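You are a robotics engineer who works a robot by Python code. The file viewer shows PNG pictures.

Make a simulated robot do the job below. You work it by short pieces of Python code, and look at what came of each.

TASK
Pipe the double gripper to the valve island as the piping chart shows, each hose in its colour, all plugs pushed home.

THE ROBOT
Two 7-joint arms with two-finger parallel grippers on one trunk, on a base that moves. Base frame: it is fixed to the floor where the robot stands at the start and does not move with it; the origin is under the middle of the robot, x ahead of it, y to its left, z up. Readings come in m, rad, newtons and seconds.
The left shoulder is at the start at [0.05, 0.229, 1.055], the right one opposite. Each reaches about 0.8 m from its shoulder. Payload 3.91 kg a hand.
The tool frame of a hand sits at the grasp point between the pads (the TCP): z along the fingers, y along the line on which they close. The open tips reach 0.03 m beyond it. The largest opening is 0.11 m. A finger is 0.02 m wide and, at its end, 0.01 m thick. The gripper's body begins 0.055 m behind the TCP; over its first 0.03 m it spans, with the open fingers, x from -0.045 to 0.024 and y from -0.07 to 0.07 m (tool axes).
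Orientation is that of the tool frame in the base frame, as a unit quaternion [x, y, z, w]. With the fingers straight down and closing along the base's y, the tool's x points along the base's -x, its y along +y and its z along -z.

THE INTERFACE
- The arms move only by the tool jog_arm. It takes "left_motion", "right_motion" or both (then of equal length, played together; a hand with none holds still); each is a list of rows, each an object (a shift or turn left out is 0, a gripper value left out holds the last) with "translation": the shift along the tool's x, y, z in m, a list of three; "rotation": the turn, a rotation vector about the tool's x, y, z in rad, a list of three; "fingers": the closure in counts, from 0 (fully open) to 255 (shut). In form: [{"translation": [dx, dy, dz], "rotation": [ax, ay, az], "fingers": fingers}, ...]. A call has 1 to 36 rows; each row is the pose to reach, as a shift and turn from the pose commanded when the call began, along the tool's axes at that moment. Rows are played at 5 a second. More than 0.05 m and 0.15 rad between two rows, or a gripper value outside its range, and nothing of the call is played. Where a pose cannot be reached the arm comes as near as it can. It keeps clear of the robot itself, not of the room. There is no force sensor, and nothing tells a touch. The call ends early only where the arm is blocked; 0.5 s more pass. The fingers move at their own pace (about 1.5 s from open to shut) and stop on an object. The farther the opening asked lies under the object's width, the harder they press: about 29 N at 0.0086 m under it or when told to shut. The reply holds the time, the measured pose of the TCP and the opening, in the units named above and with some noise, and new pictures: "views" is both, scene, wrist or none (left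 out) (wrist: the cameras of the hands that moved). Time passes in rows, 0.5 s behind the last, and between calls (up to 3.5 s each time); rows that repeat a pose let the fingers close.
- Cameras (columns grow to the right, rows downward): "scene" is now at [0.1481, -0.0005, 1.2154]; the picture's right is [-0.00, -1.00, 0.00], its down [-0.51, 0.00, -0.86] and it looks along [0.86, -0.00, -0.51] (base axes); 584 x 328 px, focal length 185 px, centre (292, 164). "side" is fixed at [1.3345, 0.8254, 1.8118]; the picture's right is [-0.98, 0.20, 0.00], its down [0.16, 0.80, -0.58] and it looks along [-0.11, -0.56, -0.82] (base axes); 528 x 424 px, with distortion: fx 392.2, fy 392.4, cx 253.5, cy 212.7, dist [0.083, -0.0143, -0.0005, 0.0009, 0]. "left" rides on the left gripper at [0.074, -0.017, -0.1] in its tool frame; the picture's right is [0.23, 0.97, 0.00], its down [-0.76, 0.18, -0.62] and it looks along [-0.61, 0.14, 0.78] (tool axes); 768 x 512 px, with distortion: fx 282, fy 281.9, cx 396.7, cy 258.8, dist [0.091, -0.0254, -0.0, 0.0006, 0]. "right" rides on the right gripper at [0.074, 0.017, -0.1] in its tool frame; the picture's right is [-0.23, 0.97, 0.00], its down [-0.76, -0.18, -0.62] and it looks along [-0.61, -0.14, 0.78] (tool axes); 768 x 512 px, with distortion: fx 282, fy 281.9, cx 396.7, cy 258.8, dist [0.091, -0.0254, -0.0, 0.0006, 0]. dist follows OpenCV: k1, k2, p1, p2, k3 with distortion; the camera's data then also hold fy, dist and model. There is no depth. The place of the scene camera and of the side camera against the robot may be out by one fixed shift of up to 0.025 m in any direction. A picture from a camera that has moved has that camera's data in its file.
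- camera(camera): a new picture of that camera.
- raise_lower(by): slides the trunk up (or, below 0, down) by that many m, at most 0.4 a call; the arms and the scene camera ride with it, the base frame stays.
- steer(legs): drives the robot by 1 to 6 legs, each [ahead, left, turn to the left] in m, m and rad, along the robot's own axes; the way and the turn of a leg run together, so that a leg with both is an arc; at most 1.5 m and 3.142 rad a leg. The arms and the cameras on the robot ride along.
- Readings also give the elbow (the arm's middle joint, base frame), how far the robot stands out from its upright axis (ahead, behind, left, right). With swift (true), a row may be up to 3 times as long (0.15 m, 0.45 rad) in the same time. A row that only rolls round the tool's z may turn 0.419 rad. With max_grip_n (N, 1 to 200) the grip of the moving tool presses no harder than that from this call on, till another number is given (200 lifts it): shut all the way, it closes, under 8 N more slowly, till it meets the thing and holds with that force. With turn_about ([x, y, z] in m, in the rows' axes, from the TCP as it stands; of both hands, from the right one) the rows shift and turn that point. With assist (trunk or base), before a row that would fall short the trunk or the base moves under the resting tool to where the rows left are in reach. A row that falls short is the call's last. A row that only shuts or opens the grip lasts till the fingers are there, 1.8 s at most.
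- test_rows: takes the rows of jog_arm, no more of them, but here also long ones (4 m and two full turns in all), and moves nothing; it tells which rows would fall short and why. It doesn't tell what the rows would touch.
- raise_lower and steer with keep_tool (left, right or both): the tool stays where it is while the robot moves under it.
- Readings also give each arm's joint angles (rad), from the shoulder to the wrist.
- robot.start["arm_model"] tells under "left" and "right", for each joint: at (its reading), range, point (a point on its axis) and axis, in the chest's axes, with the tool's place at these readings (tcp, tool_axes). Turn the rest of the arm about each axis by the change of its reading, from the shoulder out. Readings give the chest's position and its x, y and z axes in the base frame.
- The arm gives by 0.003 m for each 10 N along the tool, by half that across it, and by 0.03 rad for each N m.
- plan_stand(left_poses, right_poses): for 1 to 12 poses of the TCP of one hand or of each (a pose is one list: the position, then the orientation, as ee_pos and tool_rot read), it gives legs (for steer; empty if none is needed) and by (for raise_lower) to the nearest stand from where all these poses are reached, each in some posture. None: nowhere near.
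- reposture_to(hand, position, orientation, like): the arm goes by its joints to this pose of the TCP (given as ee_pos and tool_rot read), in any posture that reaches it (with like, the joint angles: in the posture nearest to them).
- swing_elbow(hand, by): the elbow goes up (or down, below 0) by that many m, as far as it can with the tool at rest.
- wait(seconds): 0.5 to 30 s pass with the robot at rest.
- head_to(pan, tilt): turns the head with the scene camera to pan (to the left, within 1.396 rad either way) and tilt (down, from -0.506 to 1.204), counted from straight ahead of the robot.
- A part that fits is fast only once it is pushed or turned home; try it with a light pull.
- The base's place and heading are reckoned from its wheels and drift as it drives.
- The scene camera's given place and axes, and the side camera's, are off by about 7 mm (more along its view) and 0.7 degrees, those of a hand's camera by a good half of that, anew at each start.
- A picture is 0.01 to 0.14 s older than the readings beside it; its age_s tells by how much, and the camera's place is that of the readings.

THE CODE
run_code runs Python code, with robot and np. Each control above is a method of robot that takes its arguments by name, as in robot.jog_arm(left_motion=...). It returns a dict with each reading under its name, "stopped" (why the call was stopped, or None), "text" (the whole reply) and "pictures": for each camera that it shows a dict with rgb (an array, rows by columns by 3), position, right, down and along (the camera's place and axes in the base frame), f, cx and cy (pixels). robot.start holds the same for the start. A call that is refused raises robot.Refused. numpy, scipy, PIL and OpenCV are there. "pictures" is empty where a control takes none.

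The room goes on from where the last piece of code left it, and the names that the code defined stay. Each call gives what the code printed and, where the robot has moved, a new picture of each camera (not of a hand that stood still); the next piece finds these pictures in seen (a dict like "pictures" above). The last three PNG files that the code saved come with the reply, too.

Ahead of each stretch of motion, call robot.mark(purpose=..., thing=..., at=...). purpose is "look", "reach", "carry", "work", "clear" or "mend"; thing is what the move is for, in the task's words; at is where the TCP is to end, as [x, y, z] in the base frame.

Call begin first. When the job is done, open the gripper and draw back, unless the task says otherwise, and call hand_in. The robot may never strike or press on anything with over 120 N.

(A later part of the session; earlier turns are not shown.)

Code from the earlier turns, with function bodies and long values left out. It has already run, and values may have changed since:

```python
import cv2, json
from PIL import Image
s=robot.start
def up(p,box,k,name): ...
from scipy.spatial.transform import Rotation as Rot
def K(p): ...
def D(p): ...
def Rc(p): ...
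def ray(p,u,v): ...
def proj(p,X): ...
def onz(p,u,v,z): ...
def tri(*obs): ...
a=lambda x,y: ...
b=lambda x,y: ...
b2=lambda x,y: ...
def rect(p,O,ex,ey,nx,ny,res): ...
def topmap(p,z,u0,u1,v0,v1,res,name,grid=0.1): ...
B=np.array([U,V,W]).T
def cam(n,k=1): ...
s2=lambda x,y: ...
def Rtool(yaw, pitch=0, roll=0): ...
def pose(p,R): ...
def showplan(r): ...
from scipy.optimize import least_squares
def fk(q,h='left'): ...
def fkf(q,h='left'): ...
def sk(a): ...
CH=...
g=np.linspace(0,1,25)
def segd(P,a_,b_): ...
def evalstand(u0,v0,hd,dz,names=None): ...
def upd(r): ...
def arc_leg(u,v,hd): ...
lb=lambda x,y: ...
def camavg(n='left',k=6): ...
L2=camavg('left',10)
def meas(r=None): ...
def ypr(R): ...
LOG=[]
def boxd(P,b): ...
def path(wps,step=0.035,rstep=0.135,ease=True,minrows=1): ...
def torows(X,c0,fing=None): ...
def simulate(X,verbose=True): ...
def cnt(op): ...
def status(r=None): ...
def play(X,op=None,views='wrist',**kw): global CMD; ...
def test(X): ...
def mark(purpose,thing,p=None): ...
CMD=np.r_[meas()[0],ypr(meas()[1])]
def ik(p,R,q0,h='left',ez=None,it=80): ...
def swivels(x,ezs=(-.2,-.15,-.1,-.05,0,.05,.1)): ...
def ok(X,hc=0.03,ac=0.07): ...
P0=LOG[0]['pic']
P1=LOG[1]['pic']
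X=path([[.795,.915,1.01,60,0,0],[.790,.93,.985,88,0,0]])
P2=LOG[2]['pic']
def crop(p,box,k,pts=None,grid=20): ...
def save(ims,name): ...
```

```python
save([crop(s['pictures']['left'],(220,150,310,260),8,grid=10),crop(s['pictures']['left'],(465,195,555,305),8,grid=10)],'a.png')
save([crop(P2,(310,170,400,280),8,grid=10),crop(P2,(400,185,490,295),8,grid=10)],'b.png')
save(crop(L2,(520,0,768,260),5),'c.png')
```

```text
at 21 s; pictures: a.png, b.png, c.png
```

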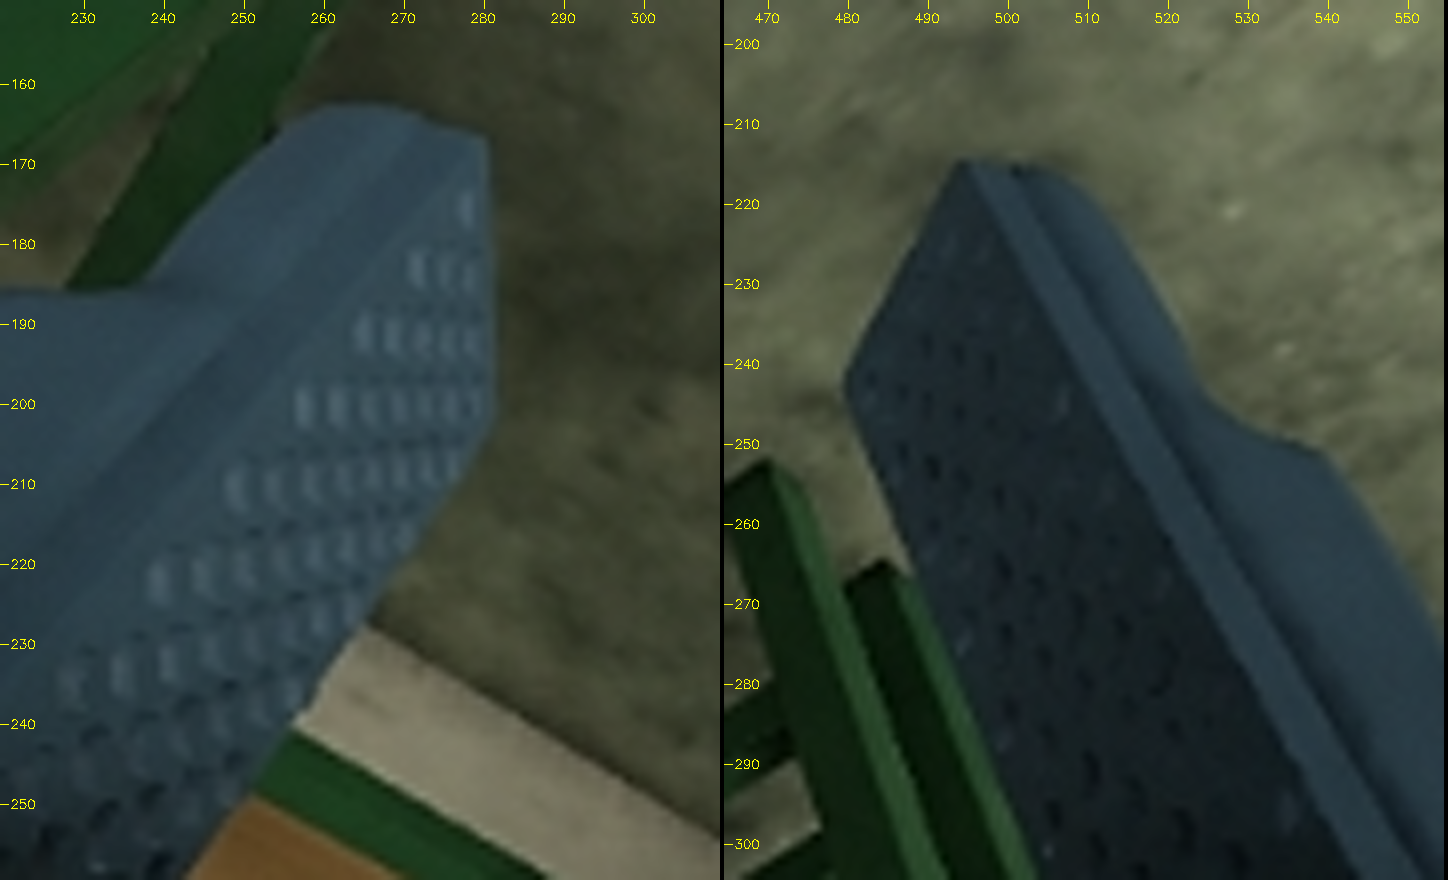

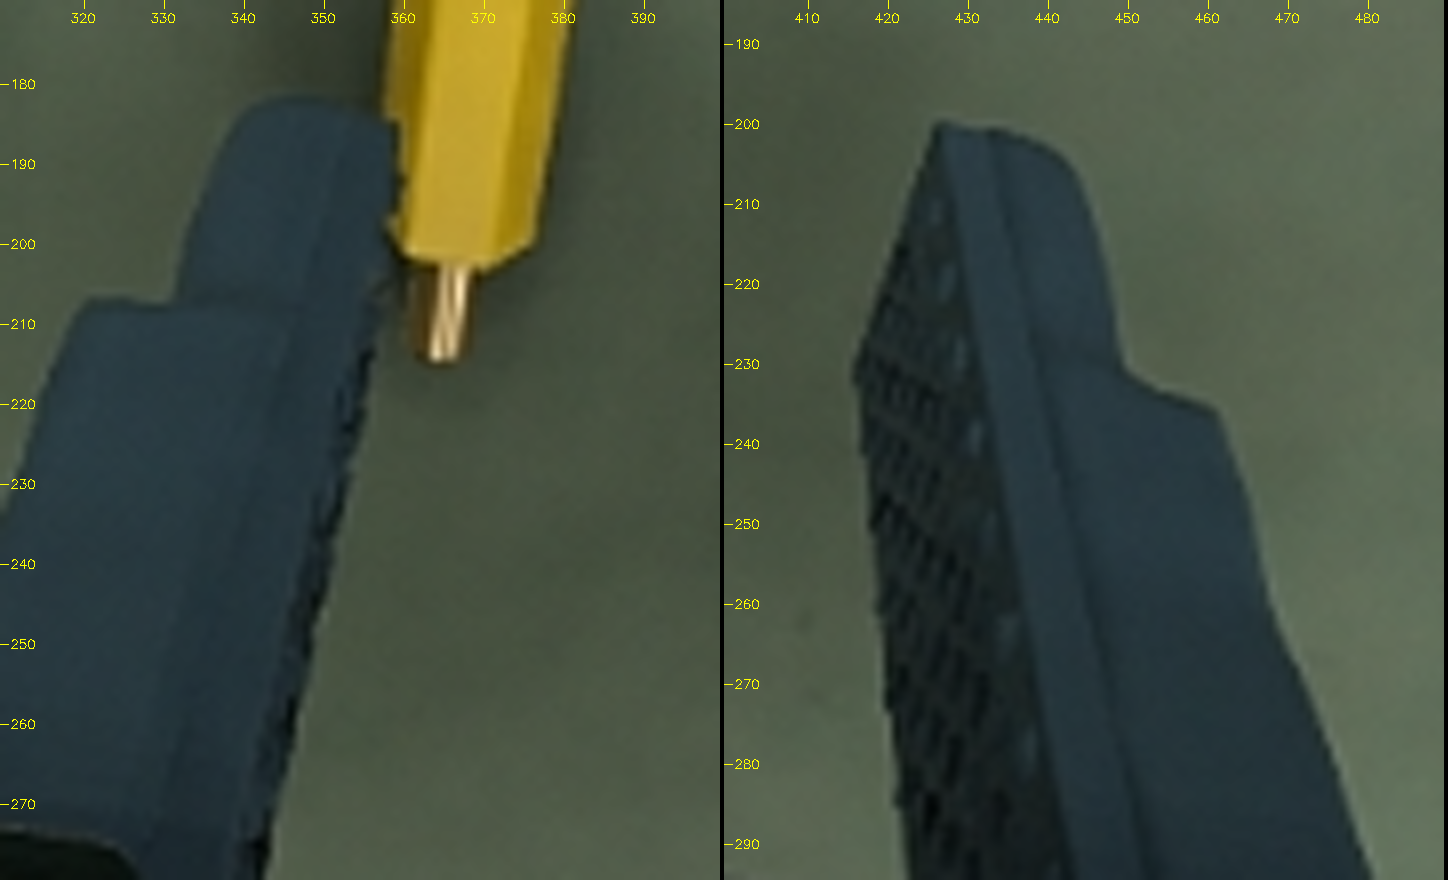

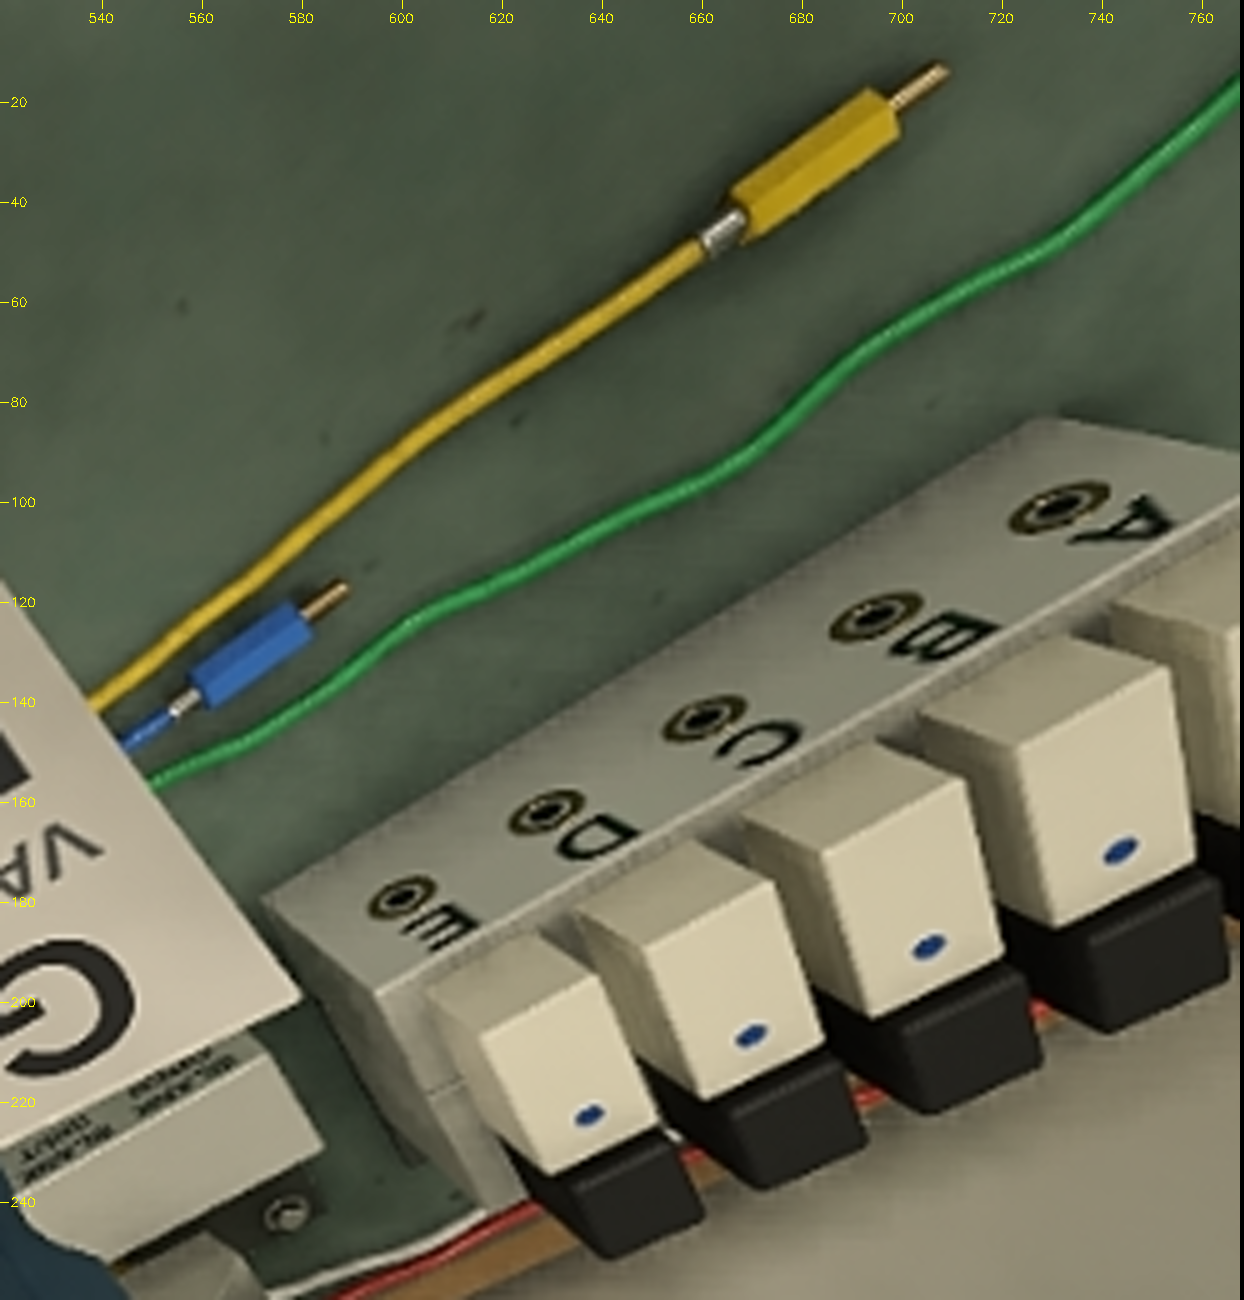

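```python
M0t=np.array([.074,-.017,-.1006]);M0R=Rot.from_rotvec([-0.5677,-0.4494,1.2874]).as_matrix()
KL=K(P2);DL=D(P2)
def toolpose(r_,p):
    Rt=Rot.from_matrix([B.T@Rot.from_quat(r_['left_tool_rot']).as_matrix(),B.T@Rc(p)@M0R.T]).mean().as_matrix()
    return (np.array(r_['left_ee_pos'])@B+p['position']@B-Rt@M0t)/2,Rt
def blob(p,u,v,rad,bright=False):
    g=cv2.GaussianBlur(p['rgb'].astype(float).mean(2),(0,0),.5)
    for it in range(3):
        xs,ys=np.meshgrid(np.arange(-rad,rad+.01,.25),np.arange(-rad,rad+.01,.25));m=xs**2+ys**2<=rad**2
        val=cv2.remap(g.astype(np.float32),(xs+u).astype(np.float32),(ys+v).astype(np.float32),cv2.INTER_LINEAR)
        lo=val[m].min();hi=np.percentile(val[m],75);w=np.clip((lo+hi)/2-val,0,(hi-lo)*.3)*m
        n,lab=cv2.connectedComponents((w>0).astype(np.uint8));k=lab.flat[np.argmin(np.where(w>0,xs**2+ys**2,1e9))];w=w*(lab==k)
        u+=(w*xs).sum()/w.sum();v+=(w*ys).sum()/w.sum()
    return u,v
r_L2={'left_ee_pos':[0.8395,0.2573,1.2641],'left_tool_rot':[0.668,0.744,0,0]}
VIEWS={'L2':(toolpose(r_L2,L2),L2)}
for i in range(3): VIEWS[i]=(toolpose(LOG[i]['r'],LOG[i]['pic']),LOG[i]['pic'])
OBS=[]
def add(vw,name,u,v,rad=0,sig=.5):
    if rad:
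        u2,v2=blob(VIEWS[vw][1],u,v,rad)
        if np.hypot(u2-u,v2-v)>1.2: print('moved',vw,name,u2-u,v2-v)
        u,v=u2,v2
    OBS.append((vw,name,u,v,sig))
def addc(vw,off,k,d):
    for n,t in d.items(): add(vw,n,off[0]+t[0]/k-.5,off[1]+t[1]/k-.5,t[2],.4 if t[2] else 1.)
addc(2,(100,0),4,dict(C=(158,118,13),B=(273,498,9),A=(356,769,7),s1=(1251,323,5),s2=(1038,284,5),s3=(611,713,4),ytip=(1061,853,0)))
add(2,'s5',703,103,7)
addc(1,(0,60),3,dict(E=(797,451,4.5),B=(1146,620,3),A=(1239,665,3),g1=(471,295,6),g2=(268,198,8),g3=(44,92,9),s1=(1256,176,4),s2=(1197,281,3),btip=(1030,210,0),ytip=(1461,406,0)))
add(1,'s5',612,40,5);add(1,'gtip',603,315,0,2)
addc(0,(340,120),4,dict(A=(718,406,2),B=(621,421,2),C=(527,435,2),g1=(173,486,2),g2=(88,497,2),s1=(500,107,2.5),s2=(506,190,2.5),ytip=(755,115,0),btip=(383,238,0),gtip=(1453,101,0),s5=(1103,42,3),dA=(761,603,4),dB=(659,616,4),dC=(560,627,4),rtip=(1133,648,0)))
addc('L2',(520,0),5,dict(A=(1059,509,4),B=(876,617,3.5),C=(704,719,3),D=(546,812,2.5),E=(402,898,2.5),s1=(476,319,3),s2=(517,421,3),s3=(931,404,0),ytip=(944,70,0),btip=(345,587,0),dA=(1120,851,0),dB=(1120,851,6),dC=(929,946,5)))
OBS=[o for o in OBS if not(o[0]=='L2' and o[1]=='dA')]
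add(2,'rtip',47,336,0,2)
# finger corners: (x sign,y,u,v)
FO=[(1,-.0551,220+487/8-.5,150+138/8-.5),(-1,-.0551,220+495/8-.5,150+420/8-.5),(1,.0551,465+(962-724)/8-.5,195+160/8-.5),(-1,.0551,465+(843-724)/8-.5,195+385/8-.5),
(1,-.0168,310+397/8-.5,170+122/8-.5),(1,.0168,400+(938-724)/8-.5,185+122/8-.5),(-1,.0168,400+(853-724)/8-.5,185+373/8-.5)]
def pj(Xc):
    x=Xc[...,0]/Xc[...,2];y=Xc[...,1]/Xc[...,2];r2=x*x+y*y;f=1+DL[0]*r2+DL[1]*r2*r2
    return np.stack([KL[0,0]*(x*f+2*DL[2]*x*y+DL[3]*(r2+2*x*x))+KL[0,2],KL[1,1]*(y*f+DL[2]*(r2+2*y*y)+2*DL[3]*x*y)+KL[1,2]],-1)
MT=M0t.copy();MR=M0R.copy();PT={}
def campose(T): return T[0]+T[1]@MT,T[1]@MR
def vray(T,u,v):
    n=cv2.undistortPointsIter(np.array([[[u,v]]],float),KL,DL,None,None,(3,100,1e-9))[0,0];o,R=campose(T);d=R@np.r_[n,1];return o,d/np.linalg.norm(d)
def vproj(T,X):
    o,R=campose(T);return pj((np.array(X)-o)@R)
def vplane(T,u,v,ax,val):
    o,d=vray(T,u,v);return o+d*(val-o[ax])/d[ax]
def vtri(obs):
    A=np.zeros((3,3));b_=np.zeros(3)
    for T,u,v in obs:
        o,d=vray(T,u,v);M=np.eye(3)-np.outer(d,d);A+=M;b_+=M@o
    return np.linalg.solve(A,b_)
VT={}
def BA(verbose=True):
    global MT,MR
    names=sorted({o[1] for o in OBS if sum(q[1]==o[1] for q in OBS)>1});vs=list({o[0] for o in OBS})
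    ob=[o for o in OBS if o[1] in names]
    X0=np.array([vtri([(VIEWS[o[0]][0],o[2],o[3]) for o in ob if o[1]==n]) for n in names])
    iv=np.array([vs.index(o[0]) for o in ob]);ip=np.array([names.index(o[1]) for o in ob]);uv=np.array([o[2:4] for o in ob]);sg=np.array([o[4] for o in ob])
    Tp=np.array([VIEWS[v][0][0] for v in vs]);TR=np.array([VIEWS[v][0][1] for v in vs]);F=np.array(FO)
    def un(x):
        return M0t+x[:3]*1e-3,M0R@Rot.from_rotvec(x[3:6]*1e-3).as_matrix(),x[6:8]*1e-3,x[8:8+6*len(vs)].reshape(-1,6)*1e-3,X0+x[8+6*len(vs):].reshape(-1,3)*1e-3
    def res(x):
        mt,mR,fw,dv,X=un(x);R=TR@Rot.from_rotvec(dv[:,3:]).as_matrix();o=Tp+dv[:,:3]+R@mt;Rc_=R@mR
        e=(pj(np.einsum('ni,nij->nj',X[ip]-o[iv],Rc_[iv]))-uv)/sg[:,None]
        Xf=np.c_[F[:,0]*(.01+fw[0]),F[:,1]+np.sign(F[:,1])*fw[1],np.full(len(F),.03)]
        ef=(pj((Xf-mt)@mR)-F[:,2:])/.6
        return np.r_[e.ravel(),ef.ravel(),x[:3]/4,x[3:6]/7,x[6:8]/.5,(dv[:,:3]/.0006).ravel(),(dv[:,3:]/.001).ravel()]
    sol=least_squares(res,np.zeros(8+6*len(vs)+3*len(names)),loss='soft_l1',f_scale=2)
    MT,MR,fw,dv,X=un(sol.x);sd=np.sqrt(np.diag(np.linalg.inv(sol.jac.T@sol.jac)))
    for i,v in enumerate(vs): VT[v]=(Tp[i]+dv[i,:3],TR[i]@Rot.from_rotvec(dv[i,3:]).as_matrix())
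    for n,x_ in zip(names,X): PT[n]=x_
    e=res(sol.x);eo=e[:2*len(ob)].reshape(-1,2)*sg[:,None]
    print('mount',sol.x[:8].round(2),'sd',sd[:6].round(2),'rms',np.sqrt((eo**2).mean()).round(2))
    if verbose:
        for i,v in enumerate(vs): print(v,(dv[i]*1e3).round(2))
        print('finger',(e[2*len(ob):2*len(ob)+2*len(F)]*.6).round(1))
        for j,n in enumerate(names): print(n,X[j],sd[8+6*len(vs)+3*j:][:3].round(1),np.abs(eo[ip==j]).max().round(1))
BA()
```

```text
moved 2 s5 1.1316891637433173 0.5205989255362624
moved 1 s5 -1.1696469152689133 0.4777215613659678
mount [-3.53  1.6  -2.95  3.21 15.08  2.12 -0.48 -0.02] sd [0.68 0.56 0.83 2.55 3.34 2.25] rms 19.02
0 [-0.49 -1.76 -0.01  0.11 -0.71 -0.45]
1 [ 0.8   0.7  -0.28 -1.83 -0.89 -2.33]
2 [ 0.06  1.44  4.88 -0.61  4.14  2.7 ]
L2 [-0.28 -0.6  -1.29  2.62 -0.34  0.64]
finger [-0.4 -0.2 -0.5  0.6  0.6 -0.5  0.4 -0.   2.3  0.5 -0.3 -0.2  0.1 -1.1]
A [0.9102 0.9673 0.923 ] [2.2 2.1 3.4] 1.6
B [0.9127 0.9288 0.92  ] [2.3 1.7 3.7] 1.5
C [0.9128 0.8882 0.9208] [1.5 1.1 2.6] 0.5
E [0.9123 0.8084 0.9196] [1.7 1.  2.4] 0.5
btip [0.825  0.835  0.8881] [1.7 1.  4.3] 0.2
dB [0.9637 0.9262 0.9905] [3.5 2.  3.7] 0.1
dC [0.9646 0.8869 0.9895] [3.4 1.7 3.7] 0.1
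g1 [0.9158 0.7278 0.9149] [2.6 1.6 3.6] 0.1
g2 [0.9164 0.6875 0.9144] [2.3 1.7 3.1] 0.0
gtip [0.8419 1.2231 0.8953] [3.1 6.1 5.9] 0.7
rtip [1.1371 1.2202 0.8713] [10.   9.2  8.1] 2.1
s1 [0.7832 0.884  0.8828] [0.6 0.8 2.2] 0.9
s2 [0.8162 0.8859 0.8819] [0.7 0.9 2.2] 0.5
s3 [0.8882 0.9698 0.8827] [2.8 3.4 6.6] 0.3
s5 [0.7165 0.8889 1.0358] [0.9 1.  1.7] 137.1
ytip [0.8007 0.9785 0.8903] [0.9 1.8 3.2] 0.7
at 21 s; pictures: none, as the robot has not moved
```

```python
OBS=[o for o in OBS if not(o[0]==2 and o[1]=='s5')]
BA()
for l,i in zip(LOG,range(3)): print(l['cmd'],VT[i][0]-l['cmd'][:3],ypr(VT[i][1])-l['cmd'][3:])
```

```text
mount [-1.75  3.72 -4.81  1.84  1.87 -1.26 -0.31  0.6 ] sd [0.59 0.39 0.71 2.19 2.33 1.97] rms 12.58
0 [-0.14 -0.49 -0.1  -0.35 -0.24 -0.66]
1 [-0.09  0.46  0.29  0.35  0.69  0.46]
2 [ 0.02  0.07 -0.22 -0.06 -0.15  0.26]
L2 [ 0.21 -0.05  0.04 -0.13 -0.22  0.18]
finger [-0.4 -0.  -0.2  0.7  0.1 -0.4 -0.   0.2  0.8  0.4 -0.3 -0.1  0.2 -0.9]
A [0.9102 0.9645 0.9226] [2.  1.8 2.9] 0.2
B [0.9112 0.9253 0.9214] [2.3 1.5 3.4] 0.2
C [0.9119 0.8855 0.9207] [1.5 0.8 2.3] 0.1
E [0.9123 0.8056 0.9206] [1.5 0.7 2.1] 0.1
btip [0.8245 0.8327 0.8881] [1.7 0.9 4.2] 0.3
dB [0.9658 0.9249 0.9879] [3.3 1.9 3.3] 0.1
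dC [0.9663 0.8853 0.9875] [3.2 1.6 3.3] 0.0
g1 [0.9124 0.7257 0.921 ] [2.4 1.5 3.3] 0.1
g2 [0.9124 0.6858 0.9214] [2.1 1.6 2.8] 0.1
gtip [0.842  1.2175 0.8952] [3.  5.9 5.9] 1.5
rtip [1.1223 1.201  0.885 ] [8.  7.1 6.3] 1.2
s1 [0.7836 0.8824 0.8805] [0.5 0.6 1.6] 0.4
s2 [0.8166 0.884  0.8803] [0.6 0.6 1.7] 0.2
s3 [0.8901 0.9689 0.8787] [3.1 3.7 7. ] 0.0
s5 [0.7168 0.8852 1.0467] [0.5 0.7 1.3] 117.9
ytip [0.8014 0.977  0.8883] [0.9 1.6 3. ] 1.0
[ 0.76  0.9   1.09 20.    0.    0.  ] [-0.0638 -0.1141  0.152 ] [-42.9403   0.0434  -0.3291]
[ 0.81  0.87  1.04 20.    0.    0.  ] [-0.0017  0.0014  0.0015] [-0.0619  0.052   0.1582]
[ 0.79   0.93   0.985 88.     0.     0.   ] [-0.0024  0.0017  0.0023] [-0.0739  0.075  -0.1003]
at 21 s; pictures: none, as the robot has not moved
```

```python
OBS=[o for o in OBS if not(o[0]==1 and o[1]=='s5')]
add(2,'s5',704,103.5,7)
add('L2','cTL',520+301/5-.5,998/5-.5,0,1);add(0,'cTL',336,231,0,3)
add('L2','cBL',452,15,0,2)
BA()
save([crop(P0,(280,0,400,260),5),crop(P2,(340,130,400,230),12,grid=10)],'a.png')
T2=VT[2]
for n,q in [('top rear L',(1060,645)),('top rear R',(1105,655)),('top front L',(1047,808)),('top front R',(1088,812)),('vert rear L',(1040,643)),('vert rear R',(1129,660)),('vert front R',(1107,800))]:
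    print(n,vplane(T2,100+q[0]/4-.5,q[1]/4-.5,2,0.8955 if 'top' in n else 0.888))
```

```text
mount [-2.    3.64 -4.64  2.57  2.48 -0.79 -0.34  0.53] sd [0.59 0.4  0.72 2.19 2.34 1.98] rms 15.65
0 [ 0.07 -0.43 -0.05 -0.15 -0.07 -0.52]
1 [-0.25  0.26  0.25 -0.15 -0.06 -0.13]
2 [ 0.03  0.31 -0.17 -0.04  0.4   0.85]
L2 [ 0.15 -0.14 -0.02  0.14 -0.21  0.15]
finger [-0.4 -0.  -0.3  0.7  0.2 -0.5  0.1  0.1  0.9  0.4 -0.3 -0.1  0.2 -0.9]
A [0.9101 0.9646 0.9224] [2.  1.8 2.9] 0.3
B [0.9113 0.9256 0.9209] [2.3 1.5 3.3] 0.2
C [0.9121 0.8858 0.9201] [1.5 0.8 2.3] 0.2
E [0.912  0.8056 0.9205] [1.5 0.7 2.1] 0.1
btip [0.8243 0.8327 0.8883] [1.7 0.9 4.2] 0.2
cTL [0.7434 0.7294 1.1408] [3.8 1.  4.7] 4.0
dB [0.9659 0.925  0.9877] [3.3 1.9 3.3] 0.0
dC [0.9665 0.8855 0.9871] [3.2 1.6 3.3] 0.0
g1 [0.9121 0.7259 0.9211] [2.4 1.5 3.3] 0.1
g2 [0.9121 0.6861 0.9213] [2.  1.6 2.8] 0.1
gtip [0.8419 1.2174 0.8955] [3.  5.9 5.9] 1.3
rtip [1.1238 1.2023 0.8834] [8.1 7.2 6.4] 1.3
s1 [0.7835 0.8825 0.8802] [0.5 0.6 1.6] 0.3
s2 [0.8166 0.8842 0.88  ] [0.6 0.6 1.7] 0.1
s3 [0.89   0.969  0.8787] [3.1 3.6 7. ] 0.1
s5 [0.7218 0.8609 1.0115] [0.5 0.6 1. ] 150.0
ytip [0.8013 0.9772 0.888 ] [0.9 1.6 3. ] 0.9
top rear L [0.8065 0.9319 0.8955]
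top rear R [0.7986 0.932  0.8955]
top front L [0.8052 0.963  0.8955]
top front R [0.7974 0.9623 0.8955]
vert rear L [0.8103 0.935  0.888 ]
vert rear R [0.7942 0.9348 0.888 ]
vert front R [0.7941 0.9629 0.888 ]
at 21 s; pictures: a.png
```

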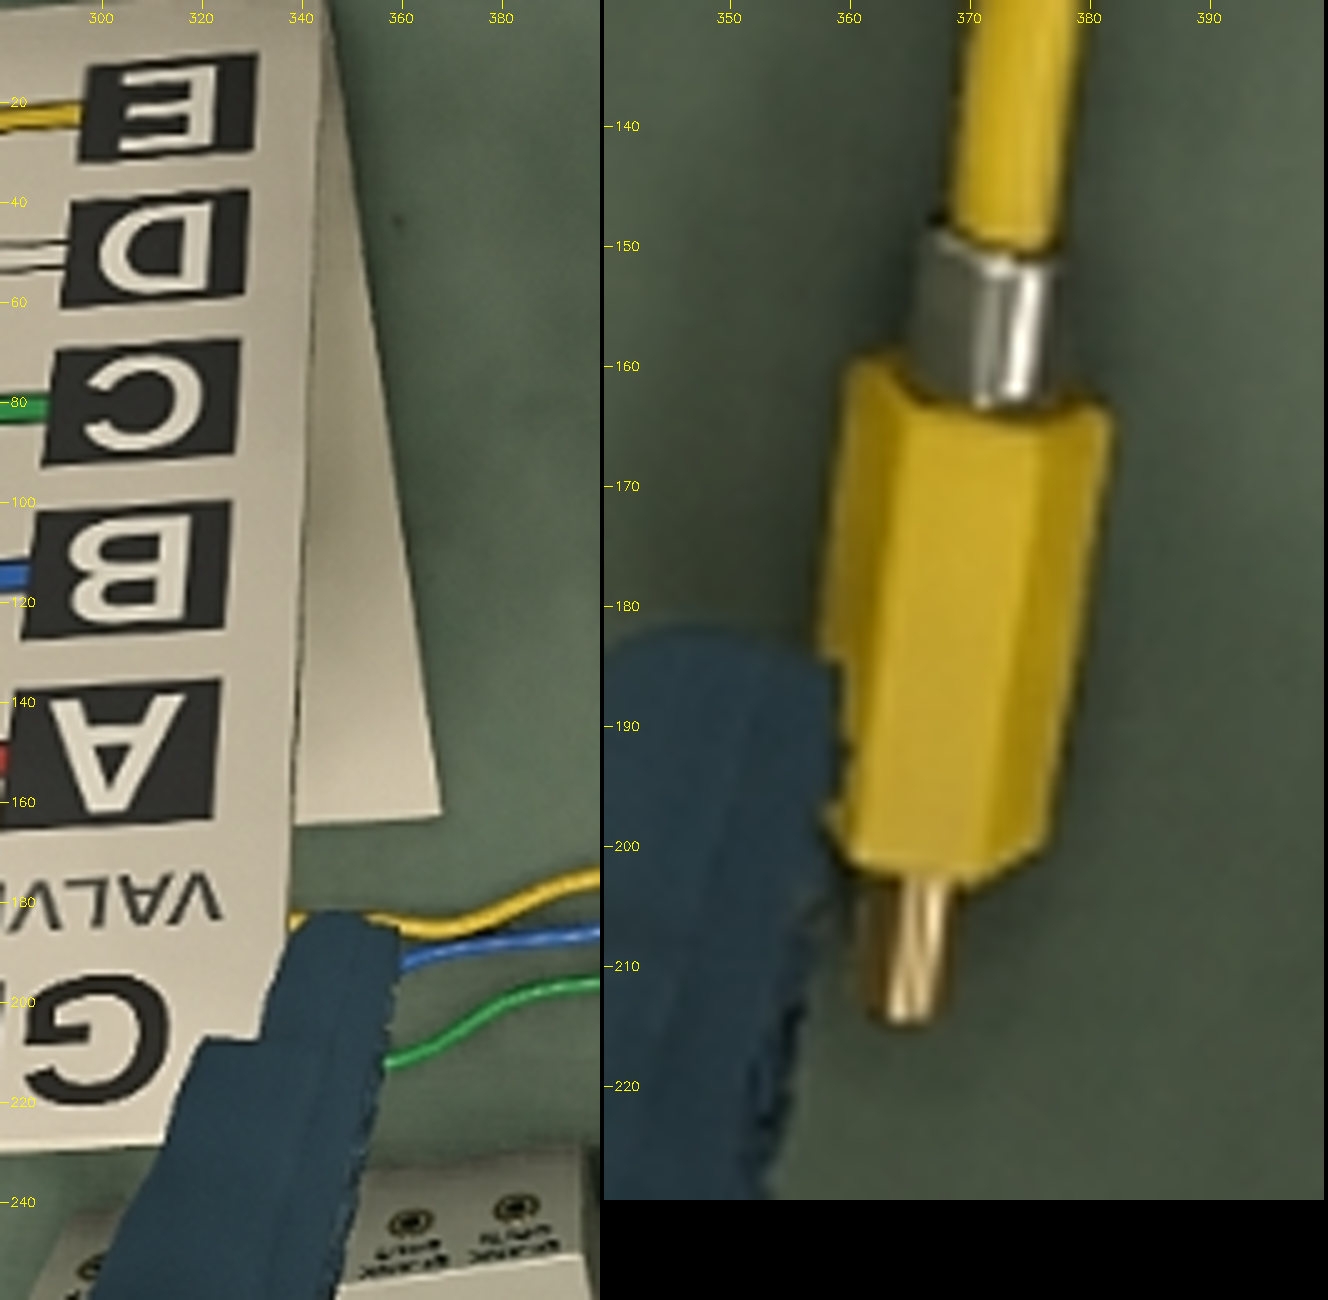

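```python
OBS=[o for o in OBS if o[1] not in('s5','cTL','cBL')]
BA(False)
ZT=0.880
sh=np.array([.011,.018,-.036])
for k in CH: CH[k]=CH[k]+sh
print('chart TL px',vproj(VT['L2'],CH['TL']),'seen 579.7,199','BL',vproj(VT['L2'],CH['BL']),'452,15')
o_,d_=vray(VT['L2'],579.7,199.1);print(o_+d_*((CH['TL']-o_)@d_),CH['TL'])
chart=np.array([(CH['BL']*(1-a_)+CH['BR']*a_)*(1-b_)+(CH['TL']*(1-a_)+CH['TR']*a_)*b_ for a_ in g for b_ in g])
BOX={'island':([.911,.775,.8],[1.06,.995,.99]),'block':([.911,.535,.8],[.965,.755,.96]),'dg':([.96,.52,.8],[1.09,.74,1.13]),'wall':([1.145,-1,0],[2,3,3]),'post':([1.115,1.205,0],[1.2,1.26,3])}
CMD[:3]+=[-.002,.0016,.002]
X=path([[.801,.944,.945,91.5,0,0],[.802,.9455,.9125,91.5,0,0]],step=.025)
if ok(X):
    r=play(X,op=0.034)
```

```text
mount [-1.12  3.6  -5.11 -0.74  2.12 -2.62 -0.27  0.75] sd [0.58 0.39 0.71 2.17 2.28 1.95] rms 0.27
chart TL px [604.6103 193.4315] seen 579.7,199 BL [461.547    5.8902] 452,15
[0.7402 0.7293 1.1448] [0.7435 0.7444 1.1503]
rows 5 ikerr 0.0000 arm-chart 0.198@0 hand-chart 0.111@0 fing-chart 0.214@0 island 0.026@4 block 0.123@4 dg 0.160@2 wall 0.257@4 post 0.312@4 elbow z 1.16 q [ 1.74  2.21 -2.01  2.2   1.31 -1.39  2.58]
every row is in reach
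t 22.3 pos [0.8025 0.9464 0.9113] ypr [91.51  0.63  0.16] cmd [ 0.802   0.9455  0.9125 91.5     0.      0.    ] open 0.0336 
 q [1.724, 2.197, -2.004, 2.19, 1.311, -1.386, 2.588] elbow [0.6265 1.1778 1.1646] chest [0.2932 0.8    1.1984] arm-chart 0.213
  ! left joints allow a turn about the tool's z of [5.585, -0.698]
LOG 3
at 22 s; pictures: scene, left, side
```

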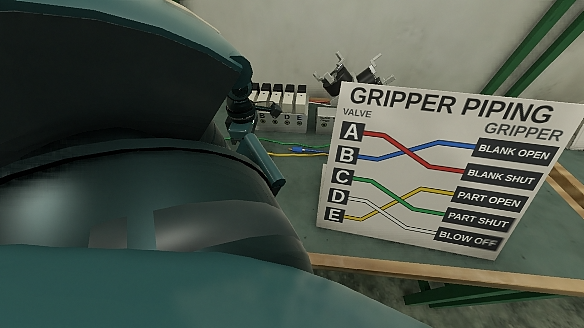

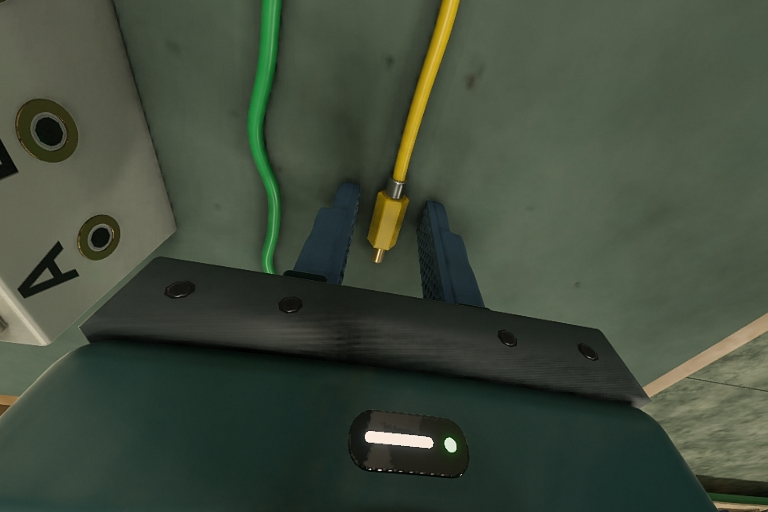

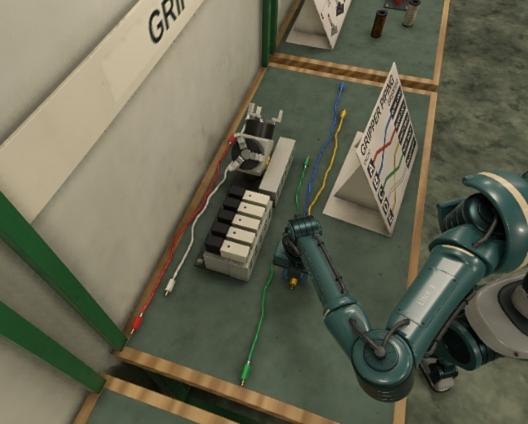

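```python
for k in CH: CH[k]=CH[k]+[-.003,-.014,-.004]
chart=np.array([(CH['BL']*(1-a_)+CH['BR']*a_)*(1-b_)+(CH['TL']*(1-a_)+CH['TR']*a_)*b_ for a_ in g for b_ in g])
def view(i):
    if i<0:i+=len(LOG)
    if i not in VIEWS: VIEWS[i]=(toolpose(LOG[i]['r'],LOG[i]['pic']),LOG[i]['pic'])
    return VT.get(i,VIEWS[i][0]),VIEWS[i][1]
PORTS=['A','B','C','D','E','g1','g2','g3','g4','g5']
def portpos(n):
    if n in PT: return PT[n]
    vv=dict(zip(PORTS,[0,-.04,-.08,-.12,-.16,-.24,-.28,-.32,-.36,-.40]))
    return np.mean([PT[m]+[0,vv[n]-vv[m],0] for m in PORTS if m in PT],0)
def track(i,names):
    T,p=view(i)
    for n in names:
        X_=portpos(n) if n in PORTS else PT[n];uv=vproj(T,X_);dist=np.linalg.norm(X_-campose(T)[0])
        rad=(0.0042 if n in PORTS else 0.0035)*282/dist
        u,v=blob(p,*uv,rad);print(n,uv.round(1),np.round([u-uv[0],v-uv[1]],1))
        OBS.append((i,n,u,v,.5))
track(3,['A','B','s1','s2'])
BA()
def plugpts(c,R):
    # c: middle of the body, R[:,0]: direction to the tip
    hx=np.array([[0,.008*np.cos(a_),.008*np.sin(a_)] for a_ in np.radians(np.arange(0,361,60))])
    cr=lambda r_:np.array([[0,r_*np.cos(a_),r_*np.sin(a_)] for a_ in np.radians(np.arange(0,361,15))])
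    L=[hx+[-.015,0,0],hx+[.015,0,0],cr(.003)+[.029,0,0],cr(.004)+[-.023,0,0]]+[np.array([h+[-.015,0,0],h+[.015,0,0]]) for h in hx[:6]]
    return [l@R.T+c for l in L]
def overlay(p,T,lines,box,k,col=(255,0,255)):
    o=crop(p,box,k,grid=10)
    for l in lines:
        uv=(vproj(T,l)-np.array(box[:2])+.5)*k;cv2.polylines(o,[(uv*16).astype(np.int32)],False,col,1,cv2.LINE_AA,4)
    return o
T3,P3=view(3)
Rz=lambda d:Rot.from_euler('z',d,degrees=True).as_matrix()
cy=np.array([.8018,.9478,.887])
save([crop(P3,(350,160,430,280),9),overlay(P3,T3,plugpts(cy,Rz(91.5)),(350,160,430,280),9)],'a.png')
print(T3[0],(cy-T3[0])@T3[1])
```

```text
A [100.3 236.6] [-6.5  0.5]
B [ 49.1 129.3] [0.  1.7]
s1 [474.7  80. ] [-4.2  1.6]
s2 [393.2  59.1] [-3.7  1.6]
mount [-1.15  3.56 -5.01 -0.96  2.41 -2.29 -0.27  0.72] sd [0.57 0.37 0.69 2.08 2.21 1.93] rms 0.31
0 [-0.11  0.09 -0.   -0.08  0.19 -0.04]
1 [ 0.12  0.17  0.23  0.01 -0.14 -0.17]
2 [ 0.56  0.23  0.01  0.12 -0.14  0.19]
3 [-0.92 -0.55 -0.38 -0.01  0.12 -0.26]
L2 [ 0.21  0.02  0.12 -0.26 -0.    0.42]
finger [-0.4 -0.1 -0.2  0.6 -0.1 -0.3 -0.2  0.2  0.6  0.3 -0.2 -0.   0.3 -0.8]
A [0.9119 0.9654 0.9217] [1.2 1.2 1.6] 0.7
B [0.9157 0.9281 0.916 ] [1.4 1.  1.9] 0.5
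C [0.9127 0.8857 0.9208] [1.4 0.8 2.2] 0.1
E [0.9126 0.8056 0.9213] [1.5 0.7 2.1] 0.1
btip [0.825  0.8326 0.8886] [1.7 0.8 4.2] 0.2
dB [0.9682 0.9264 0.9865] [3.2 1.8 3.2] 0.0
dC [0.9686 0.8865 0.9863] [3.2 1.5 3.1] 0.0
g1 [0.912  0.7263 0.9228] [2.4 1.5 3.3] 0.1
g2 [0.9123 0.6865 0.9227] [2.  1.6 2.8] 0.0
gtip [0.8418 1.2172 0.8966] [3.  5.8 5.8] 1.4
rtip [1.1223 1.2013 0.8865] [7.9 7.  6.3] 1.2
s1 [0.7841 0.8825 0.8801] [0.5 0.5 1.3] 0.2
s2 [0.8172 0.8842 0.8803] [0.5 0.6 1.5] 0.1
s3 [0.8913 0.97   0.8779] [3.1 3.7 6.9] 0.3
ytip [0.8019 0.9774 0.888 ] [0.9 1.6 2.9] 0.7
[0.8019 0.9455 0.9107] [-0.0021  0.      0.0238]
at 22 s; pictures: a.png
```

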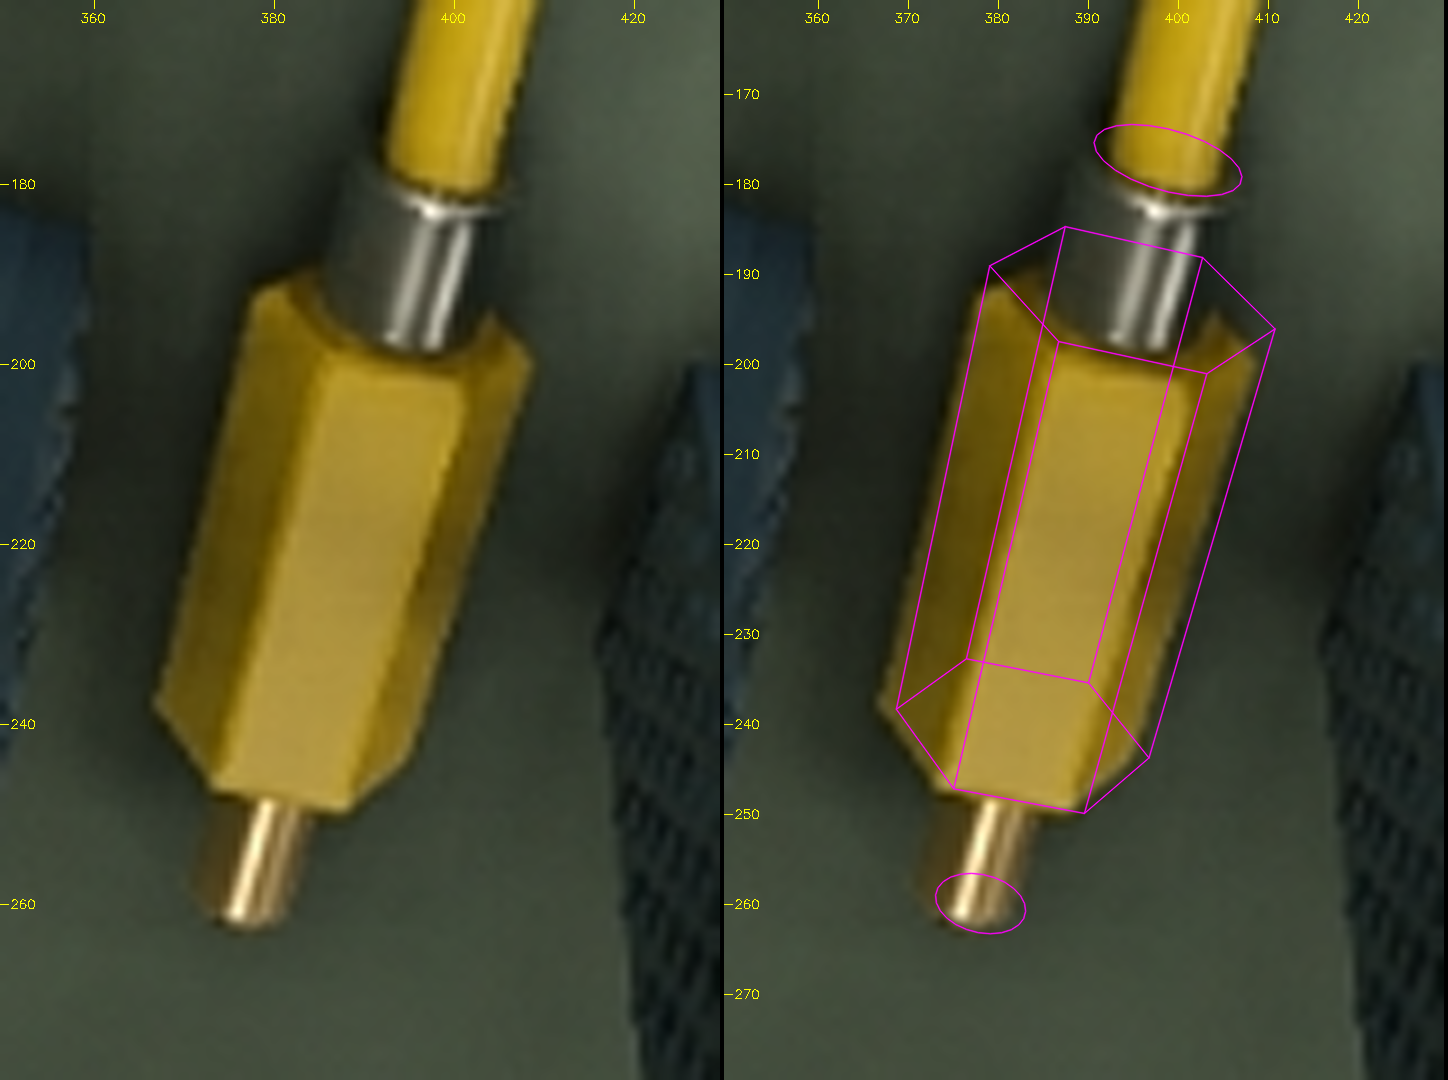

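```python
def patch(T,p,c,half=.014,res=.0001):
    a_=np.arange(-half,half+res/2,res);yy,zz=np.meshgrid(-a_,-a_)
    X_=np.stack([np.full(yy.shape,c[0]),c[1]+yy,c[2]+zz],-1)
    uv=vproj(T,X_).astype(np.float32);return cv2.remap(p['rgb'],uv[...,0],uv[...,1],cv2.INTER_CUBIC)
ims=[patch(*view(3),np.array([.912,.9255,.921])),patch(*view(3),np.array([.912,.9655,.921])),patch(*view(2),np.array([.912,.8855,.921])),patch(*view(1),np.array([.912,.6855,.921])),patch(*view(1),np.array([.912,.8055,.921]))]
save(ims,'a.png')
im=ims[0].astype(float);gq=im.mean(2)
for row in range(130,160,10):
    print(row,gq[row,40:250:5].round().astype(int))
```

```text
130 [100  53  40  39  40  39  40  42  39  86  75  85  30   6  14  13  11  13  13  12  11  12  13  12  13  12  82  71  90  36  41  42  41  41  41  41  25
  87  88  93  92  95]
140 [98 28 39 40 39 39 40 34 62 77 85 12 10 12 11 15 14 12 12 11 13 12 14 15 14 14 22 79 68 76 39 41 40 40 40 41 37 68 86 93 94 96]
150 [90 33 40 39 39 38 41 26 74 69 81  5 12 13 13 10 12 12 11 10 13 13 11 13 14 16 10 79 65 92 35 41 41 41 41 41 36 61 86 91 94 95]
at 22 s; pictures: a.png
```

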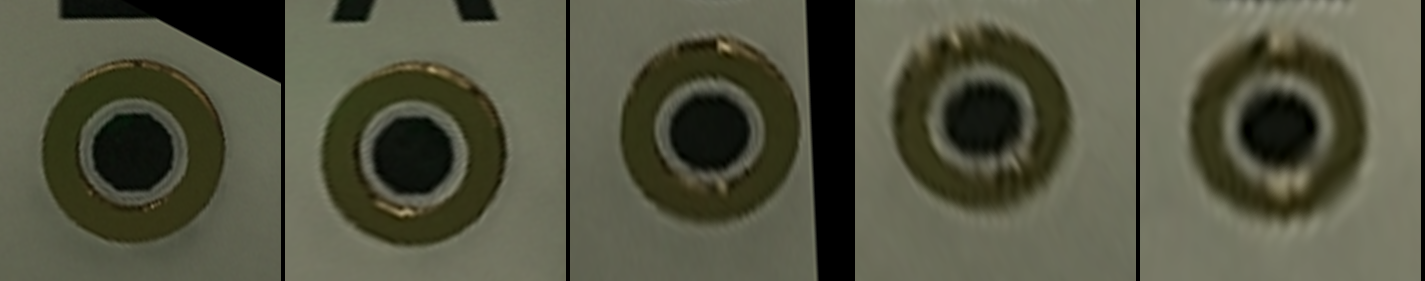

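```python
a_=np.arange(-100,101)*1e-4;rr_=np.hypot(*np.meshgrid(a_,a_))
TEMP=cv2.GaussianBlur(np.select([rr_<.004,rr_<.0055,rr_<.009],[.12,.85,.43],1.).astype(np.float32),(0,0),4)
def findport(T,p,c,half=.015):
    pa=patch(T,p,c,half)[...,:].astype(np.float32).mean(2)
    m=cv2.matchTemplate(pa,TEMP,cv2.TM_CCOEFF_NORMED);_,sc,_,loc=cv2.minMaxLoc(m);n=(m.shape[0]-1)/2
    X_=c+np.array([0,-(loc[0]-n)*1e-4,-(loc[1]-n)*1e-4]);return X_,sc
VV=dict(zip(PORTS,[0,-.04,-.08,-.12,-.16,-.24,-.28,-.32,-.36,-.40]))
ROW=np.array([.9125,.9656,.9212,0.,0.,1.,-.08])  # u,v,z of A, du/dv, dz/dv, scale, gap
def portpos(n,row=None):
    row=ROW if row is None else row
    d=VV[n]*row[5]+((row[6]+.08) if n[0]=='g' else 0);return row[:3]+np.array([row[3]*d,d,row[4]*d])
def track(i,names,thr=.7):
    T,p=view(i) if i!='L2' else (VT['L2'],L2)
    for n in names:
        if n in PORTS:
            X_,sc=findport(T,p,portpos(n));u,v=vproj(T,X_)
            if sc<thr: print(n,'low',round(sc,2));continue
            print(n,'%.2f'%sc,((X_-portpos(n))*1e3).round(1)[1:],end='; ')
        else:
            uv=vproj(T,PT[n]);dist=np.linalg.norm(PT[n]-campose(T)[0]);u,v=blob(p,*uv,0.0035*282/dist)
        OBS[:]=[o for o in OBS if not(o[0]==i and o[1]==n)];OBS.append((i,n,u,v,.3 if n in PORTS else .5))
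    print()
def BA(verbose=True):
    global MT,MR,ROW
    names=sorted({o[1] for o in OBS if o[1] not in PORTS and sum(q[1]==o[1] for q in OBS)>1});vs=list({o[0] for o in OBS})
    alln=names+PORTS;ob=[o for o in OBS if o[1] in alln]
    X0=np.array([vtri([(VIEWS[o[0]][0],o[2],o[3]) for o in ob if o[1]==n]) for n in names])
    iv=np.array([vs.index(o[0]) for o in ob]);ip=np.array([alln.index(o[1]) for o in ob]);uv=np.array([o[2:4] for o in ob]);sg=np.array([o[4] for o in ob])
    Tp=np.array([VIEWS[v][0][0] for v in vs]);TR=np.array([VIEWS[v][0][1] for v in vs]);F=np.array(FO);R0=np.array([.9125,.9656,.9212,0.,0.,1.,-.08]);n0=15
    def un(x):
        row=R0+x[8:15]*1e-3
        return M0t+x[:3]*1e-3,M0R@Rot.from_rotvec(x[3:6]*1e-3).as_matrix(),x[6:8]*1e-3,row,x[n0:n0+6*len(vs)].reshape(-1,6)*1e-3,np.vstack([X0+x[n0+6*len(vs):].reshape(-1,3)*1e-3,[portpos(n,row) for n in PORTS]])
    def res(x):
        mt,mR,fw,row,dv,X=un(x);R=TR@Rot.from_rotvec(dv[:,3:]).as_matrix();o=Tp+dv[:,:3]+R@mt;Rc_=R@mR
        e=(pj(np.einsum('ni,nij->nj',X[ip]-o[iv],Rc_[iv]))-uv)/sg[:,None]
        Xf=np.c_[F[:,0]*(.01+fw[0]),F[:,1]+np.sign(F[:,1])*fw[1],np.full(len(F),.03)]
        ef=(pj((Xf-mt)@mR)-F[:,2:])/.6
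        return np.r_[e.ravel(),ef.ravel(),x[:3]/4,x[3:6]/7,x[6:8]/.5,x[12]/.5,x[13]/3,x[14]/2,(dv[:,:3]/.0006).ravel(),(dv[:,3:]/.001).ravel()]
    sol=least_squares(res,np.zeros(n0+6*len(vs)+3*len(names)),loss='soft_l1',f_scale=2)
    MT,MR,fw,ROW,dv,X=un(sol.x);sd=np.sqrt(np.diag(np.linalg.inv(sol.jac.T@sol.jac)))
    for i,v in enumerate(vs): VT[v]=(Tp[i]+dv[i,:3],TR[i]@Rot.from_rotvec(dv[i,3:]).as_matrix())
    for n,x_ in zip(alln,X): PT[n]=x_
    e=res(sol.x);eo=e[:2*len(ob)].reshape(-1,2)*sg[:,None]
    print('mount',sol.x[:8].round(2),'rms',np.sqrt((eo**2).mean()).round(2),'max',np.abs(eo).max().round(1),ob[np.abs(eo).max(1).argmax()][:2],'\nrow',ROW,sd[8:15].round(2))
    if verbose:
        for i,v in enumerate(vs): print(v,(dv[i]*1e3).round(2))
        for j,n in enumerate(names): print(n,X[j],sd[n0+6*len(vs)+3*j:][:3].round(1),np.abs(eo[ip==j]).max().round(1))
track(3,['A','B']);track(2,['A','B','C']);track(1,['A','B','E','g1','g2','g3']);track(0,['A','B','C','g1','g2']);track('L2',list('ABCDE'))
BA()
# plug corners seen in view 3
pc=[((-1,120),(328,361)),((-1,60),(466,381)),((1,120),(213,791)),((1,60),(347,810)),((-1,180),(255,293)),((-1,0),(533,362)),((1,180),(154,704)),((1,0),(411,763))]
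T3,P3=view(3)
def f(x):
    R=Rz(x[3]);o=[]
    for (sx,an),(a1,a2) in pc:
        X_=np.array([x[0],x[1],x[2]])+R@np.array([sx*x[4]/2,-x[5]*np.cos(np.radians(an)),x[5]*np.sin(np.radians(an))])
        o+=list(vproj(T3,X_)-[350+a1/9-.5,160+a2/9-.5])
    return o+[(x[2]-.8801-x[5]*.866)*5000]
so=least_squares(f,[.802,.948,.887,91,.03,.008]);print(so.x,so.fun.round(1))
print(vplane(T3,350+246/9-.5,160+925/9-.5,2,so.x[2]+.0025),(so.x[:3]-T3[0])@T3[1])
```

```text
A 0.93 [ 1.6 -2.3]; B 0.93 [ 0.9 -1.9]; 
A 0.94 [ 0.8 -0.7]; B 0.96 [ 0.4 -0.3]; C 0.94 [ 0.2 -0.1]; 
A 0.95 [ 0.5 -1. ]; B 0.95 [ 0.2 -0.6]; E 0.95 [0.  0.2]; g1 0.96 [0.4 0.9]; g2 0.96 [0.8 1.2]; g3 low 0.57

A 0.89 [ 0.6 -1.2]; B 0.88 [ 0.4 -0.8]; C 0.89 [ 0.3 -0.2]; g1 0.86 [0.4 0.6]; g2 0.89 [0.7 1.4]; 
A 0.92 [ 0.4 -0.9]; B 0.93 [ 0.3 -0.7]; C 0.93 [ 0.1 -0.5]; D 0.92 [ 0.  -0.2]; E 0.93 [-0.1  0. ]; 
mount [-0.88  3.4  -5.06 -2.4   3.12 -3.22 -0.26  0.77] rms 0.27 max 1.5 (1, 'gtip') 
row [ 0.9118  0.9659  0.9211 -0.0066 -0.      1.0005 -0.0799] [0.55 0.69 0.96 2.44 0.49 2.17 0.32]
0 [-0.32  0.01 -0.13  0.15  0.39 -0.04]
1 [ 0.13  0.22 -0.05 -0.02 -0.1  -0.44]
2 [ 0.55  0.23 -0.47  0.11 -0.08 -0.14]
3 [-0.49 -0.49  0.45 -0.05 -0.13  0.57]
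L2 [ 0.13  0.    0.19 -0.34 -0.06  0.08]
btip [0.8251 0.8327 0.8886] [1.7 0.8 4.2] 0.2
dB [0.9671 0.9262 0.9877] [3.1 1.7 3. ] 0.0
dC [0.9675 0.8864 0.9875] [3.  1.4 3. ] 0.1
gtip [0.8411 1.2167 0.8971] [3.  5.7 5.7] 1.5
rtip [1.1222 1.202  0.8863] [7.8 6.8 6.1] 1.3
s1 [0.7843 0.8826 0.8797] [0.4 0.5 1.2] 0.2
s2 [0.8175 0.8843 0.8795] [0.5 0.5 1.3] 0.2
s3 [0.891  0.9698 0.8782] [3.  3.6 6.8] 0.1
ytip [0.8018 0.9776 0.8878] [0.9 1.6 2.8] 0.8
[ 0.8003  0.9618  0.8733 90.5084  0.0338 -0.0078] [ 1.  -5.8 -1.2 -4.9  2.  -7.1 -1.2 -6.8  1.9  5.8 -1.8  4.5  1.8  7.6 -2.6  5.9 -0. ]
[0.8002 0.989  0.8758] [-0.0159  0.0016  0.0384]
at 22 s; pictures: none, as the robot has not moved
```

```python
def f(x):
    R=Rz(x[3]);o=[]
    for (sx,an),(a1,a2) in pc:
        X_=np.array([x[0],x[1],x[2]])+R@np.array([sx*x[4]/2,x[5]*np.cos(np.radians(an)),x[5]*np.sin(np.radians(an))])
        o+=list(vproj(T3,X_)-[350+a1/9-.5,160+a2/9-.5])
    return o+[(x[2]-.8797-x[5]*.866)*5000]
so=least_squares(f,[.802,.948,.887,91,.03,.008]);print(so.x,so.fun.round(1))
print(vplane(T3,350+246/9-.5,160+925/9-.5,2,so.x[2]+.0025),(so.x[:3]-T3[0])@T3[1])
for w in ([[.805,1.02,.95,90,0,0],[.82,1.16,1.04,85,10,0],[.80,1.14,.97,90,0,0],[.795,1.12,.9125,90,0,0]],
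          [[.805,1.02,.94,90,0,0],[.81,1.2,1.02,85,0,0],[.80,1.17,.96,90,0,0],[.795,1.14,.9125,90,0,0]]):
    test(path(w))
```

```text
[ 0.8027  0.9495  0.8866 90.4993  0.0292  0.008 ] [-0.5  0.2  0.2  1.7  0.3 -0.4 -0.4  0.4  0.1 -0.8  0.2 -1.1  0.6  0.4 -0.4 -0.4  0. ]
[0.8019 0.9779 0.8891] [-0.0037 -0.0005  0.025 ]
rows 13 ikerr 0.0001 arm-chart 0.242@0 hand-chart 0.165@0 fing-chart 0.266@0 island 0.031@0 block 0.139@0 dg 0.172@0 wall 0.238@7 post 0.209@7 elbow z 1.25 q [ 1.31  2.47 -1.89  1.94  1.6  -1.05  1.94]
every row is in reach
rows 13 ikerr 0.0000 arm-chart 0.244@0 hand-chart 0.167@0 fing-chart 0.268@0 island 0.029@0 block 0.139@0 dg 0.173@0 wall 0.247@7 post 0.217@7 elbow z 1.32 q [ 0.92  2.39 -1.89  1.89  1.91 -0.73  1.78]
every row is in reach
at 22 s; pictures: scene, side
```

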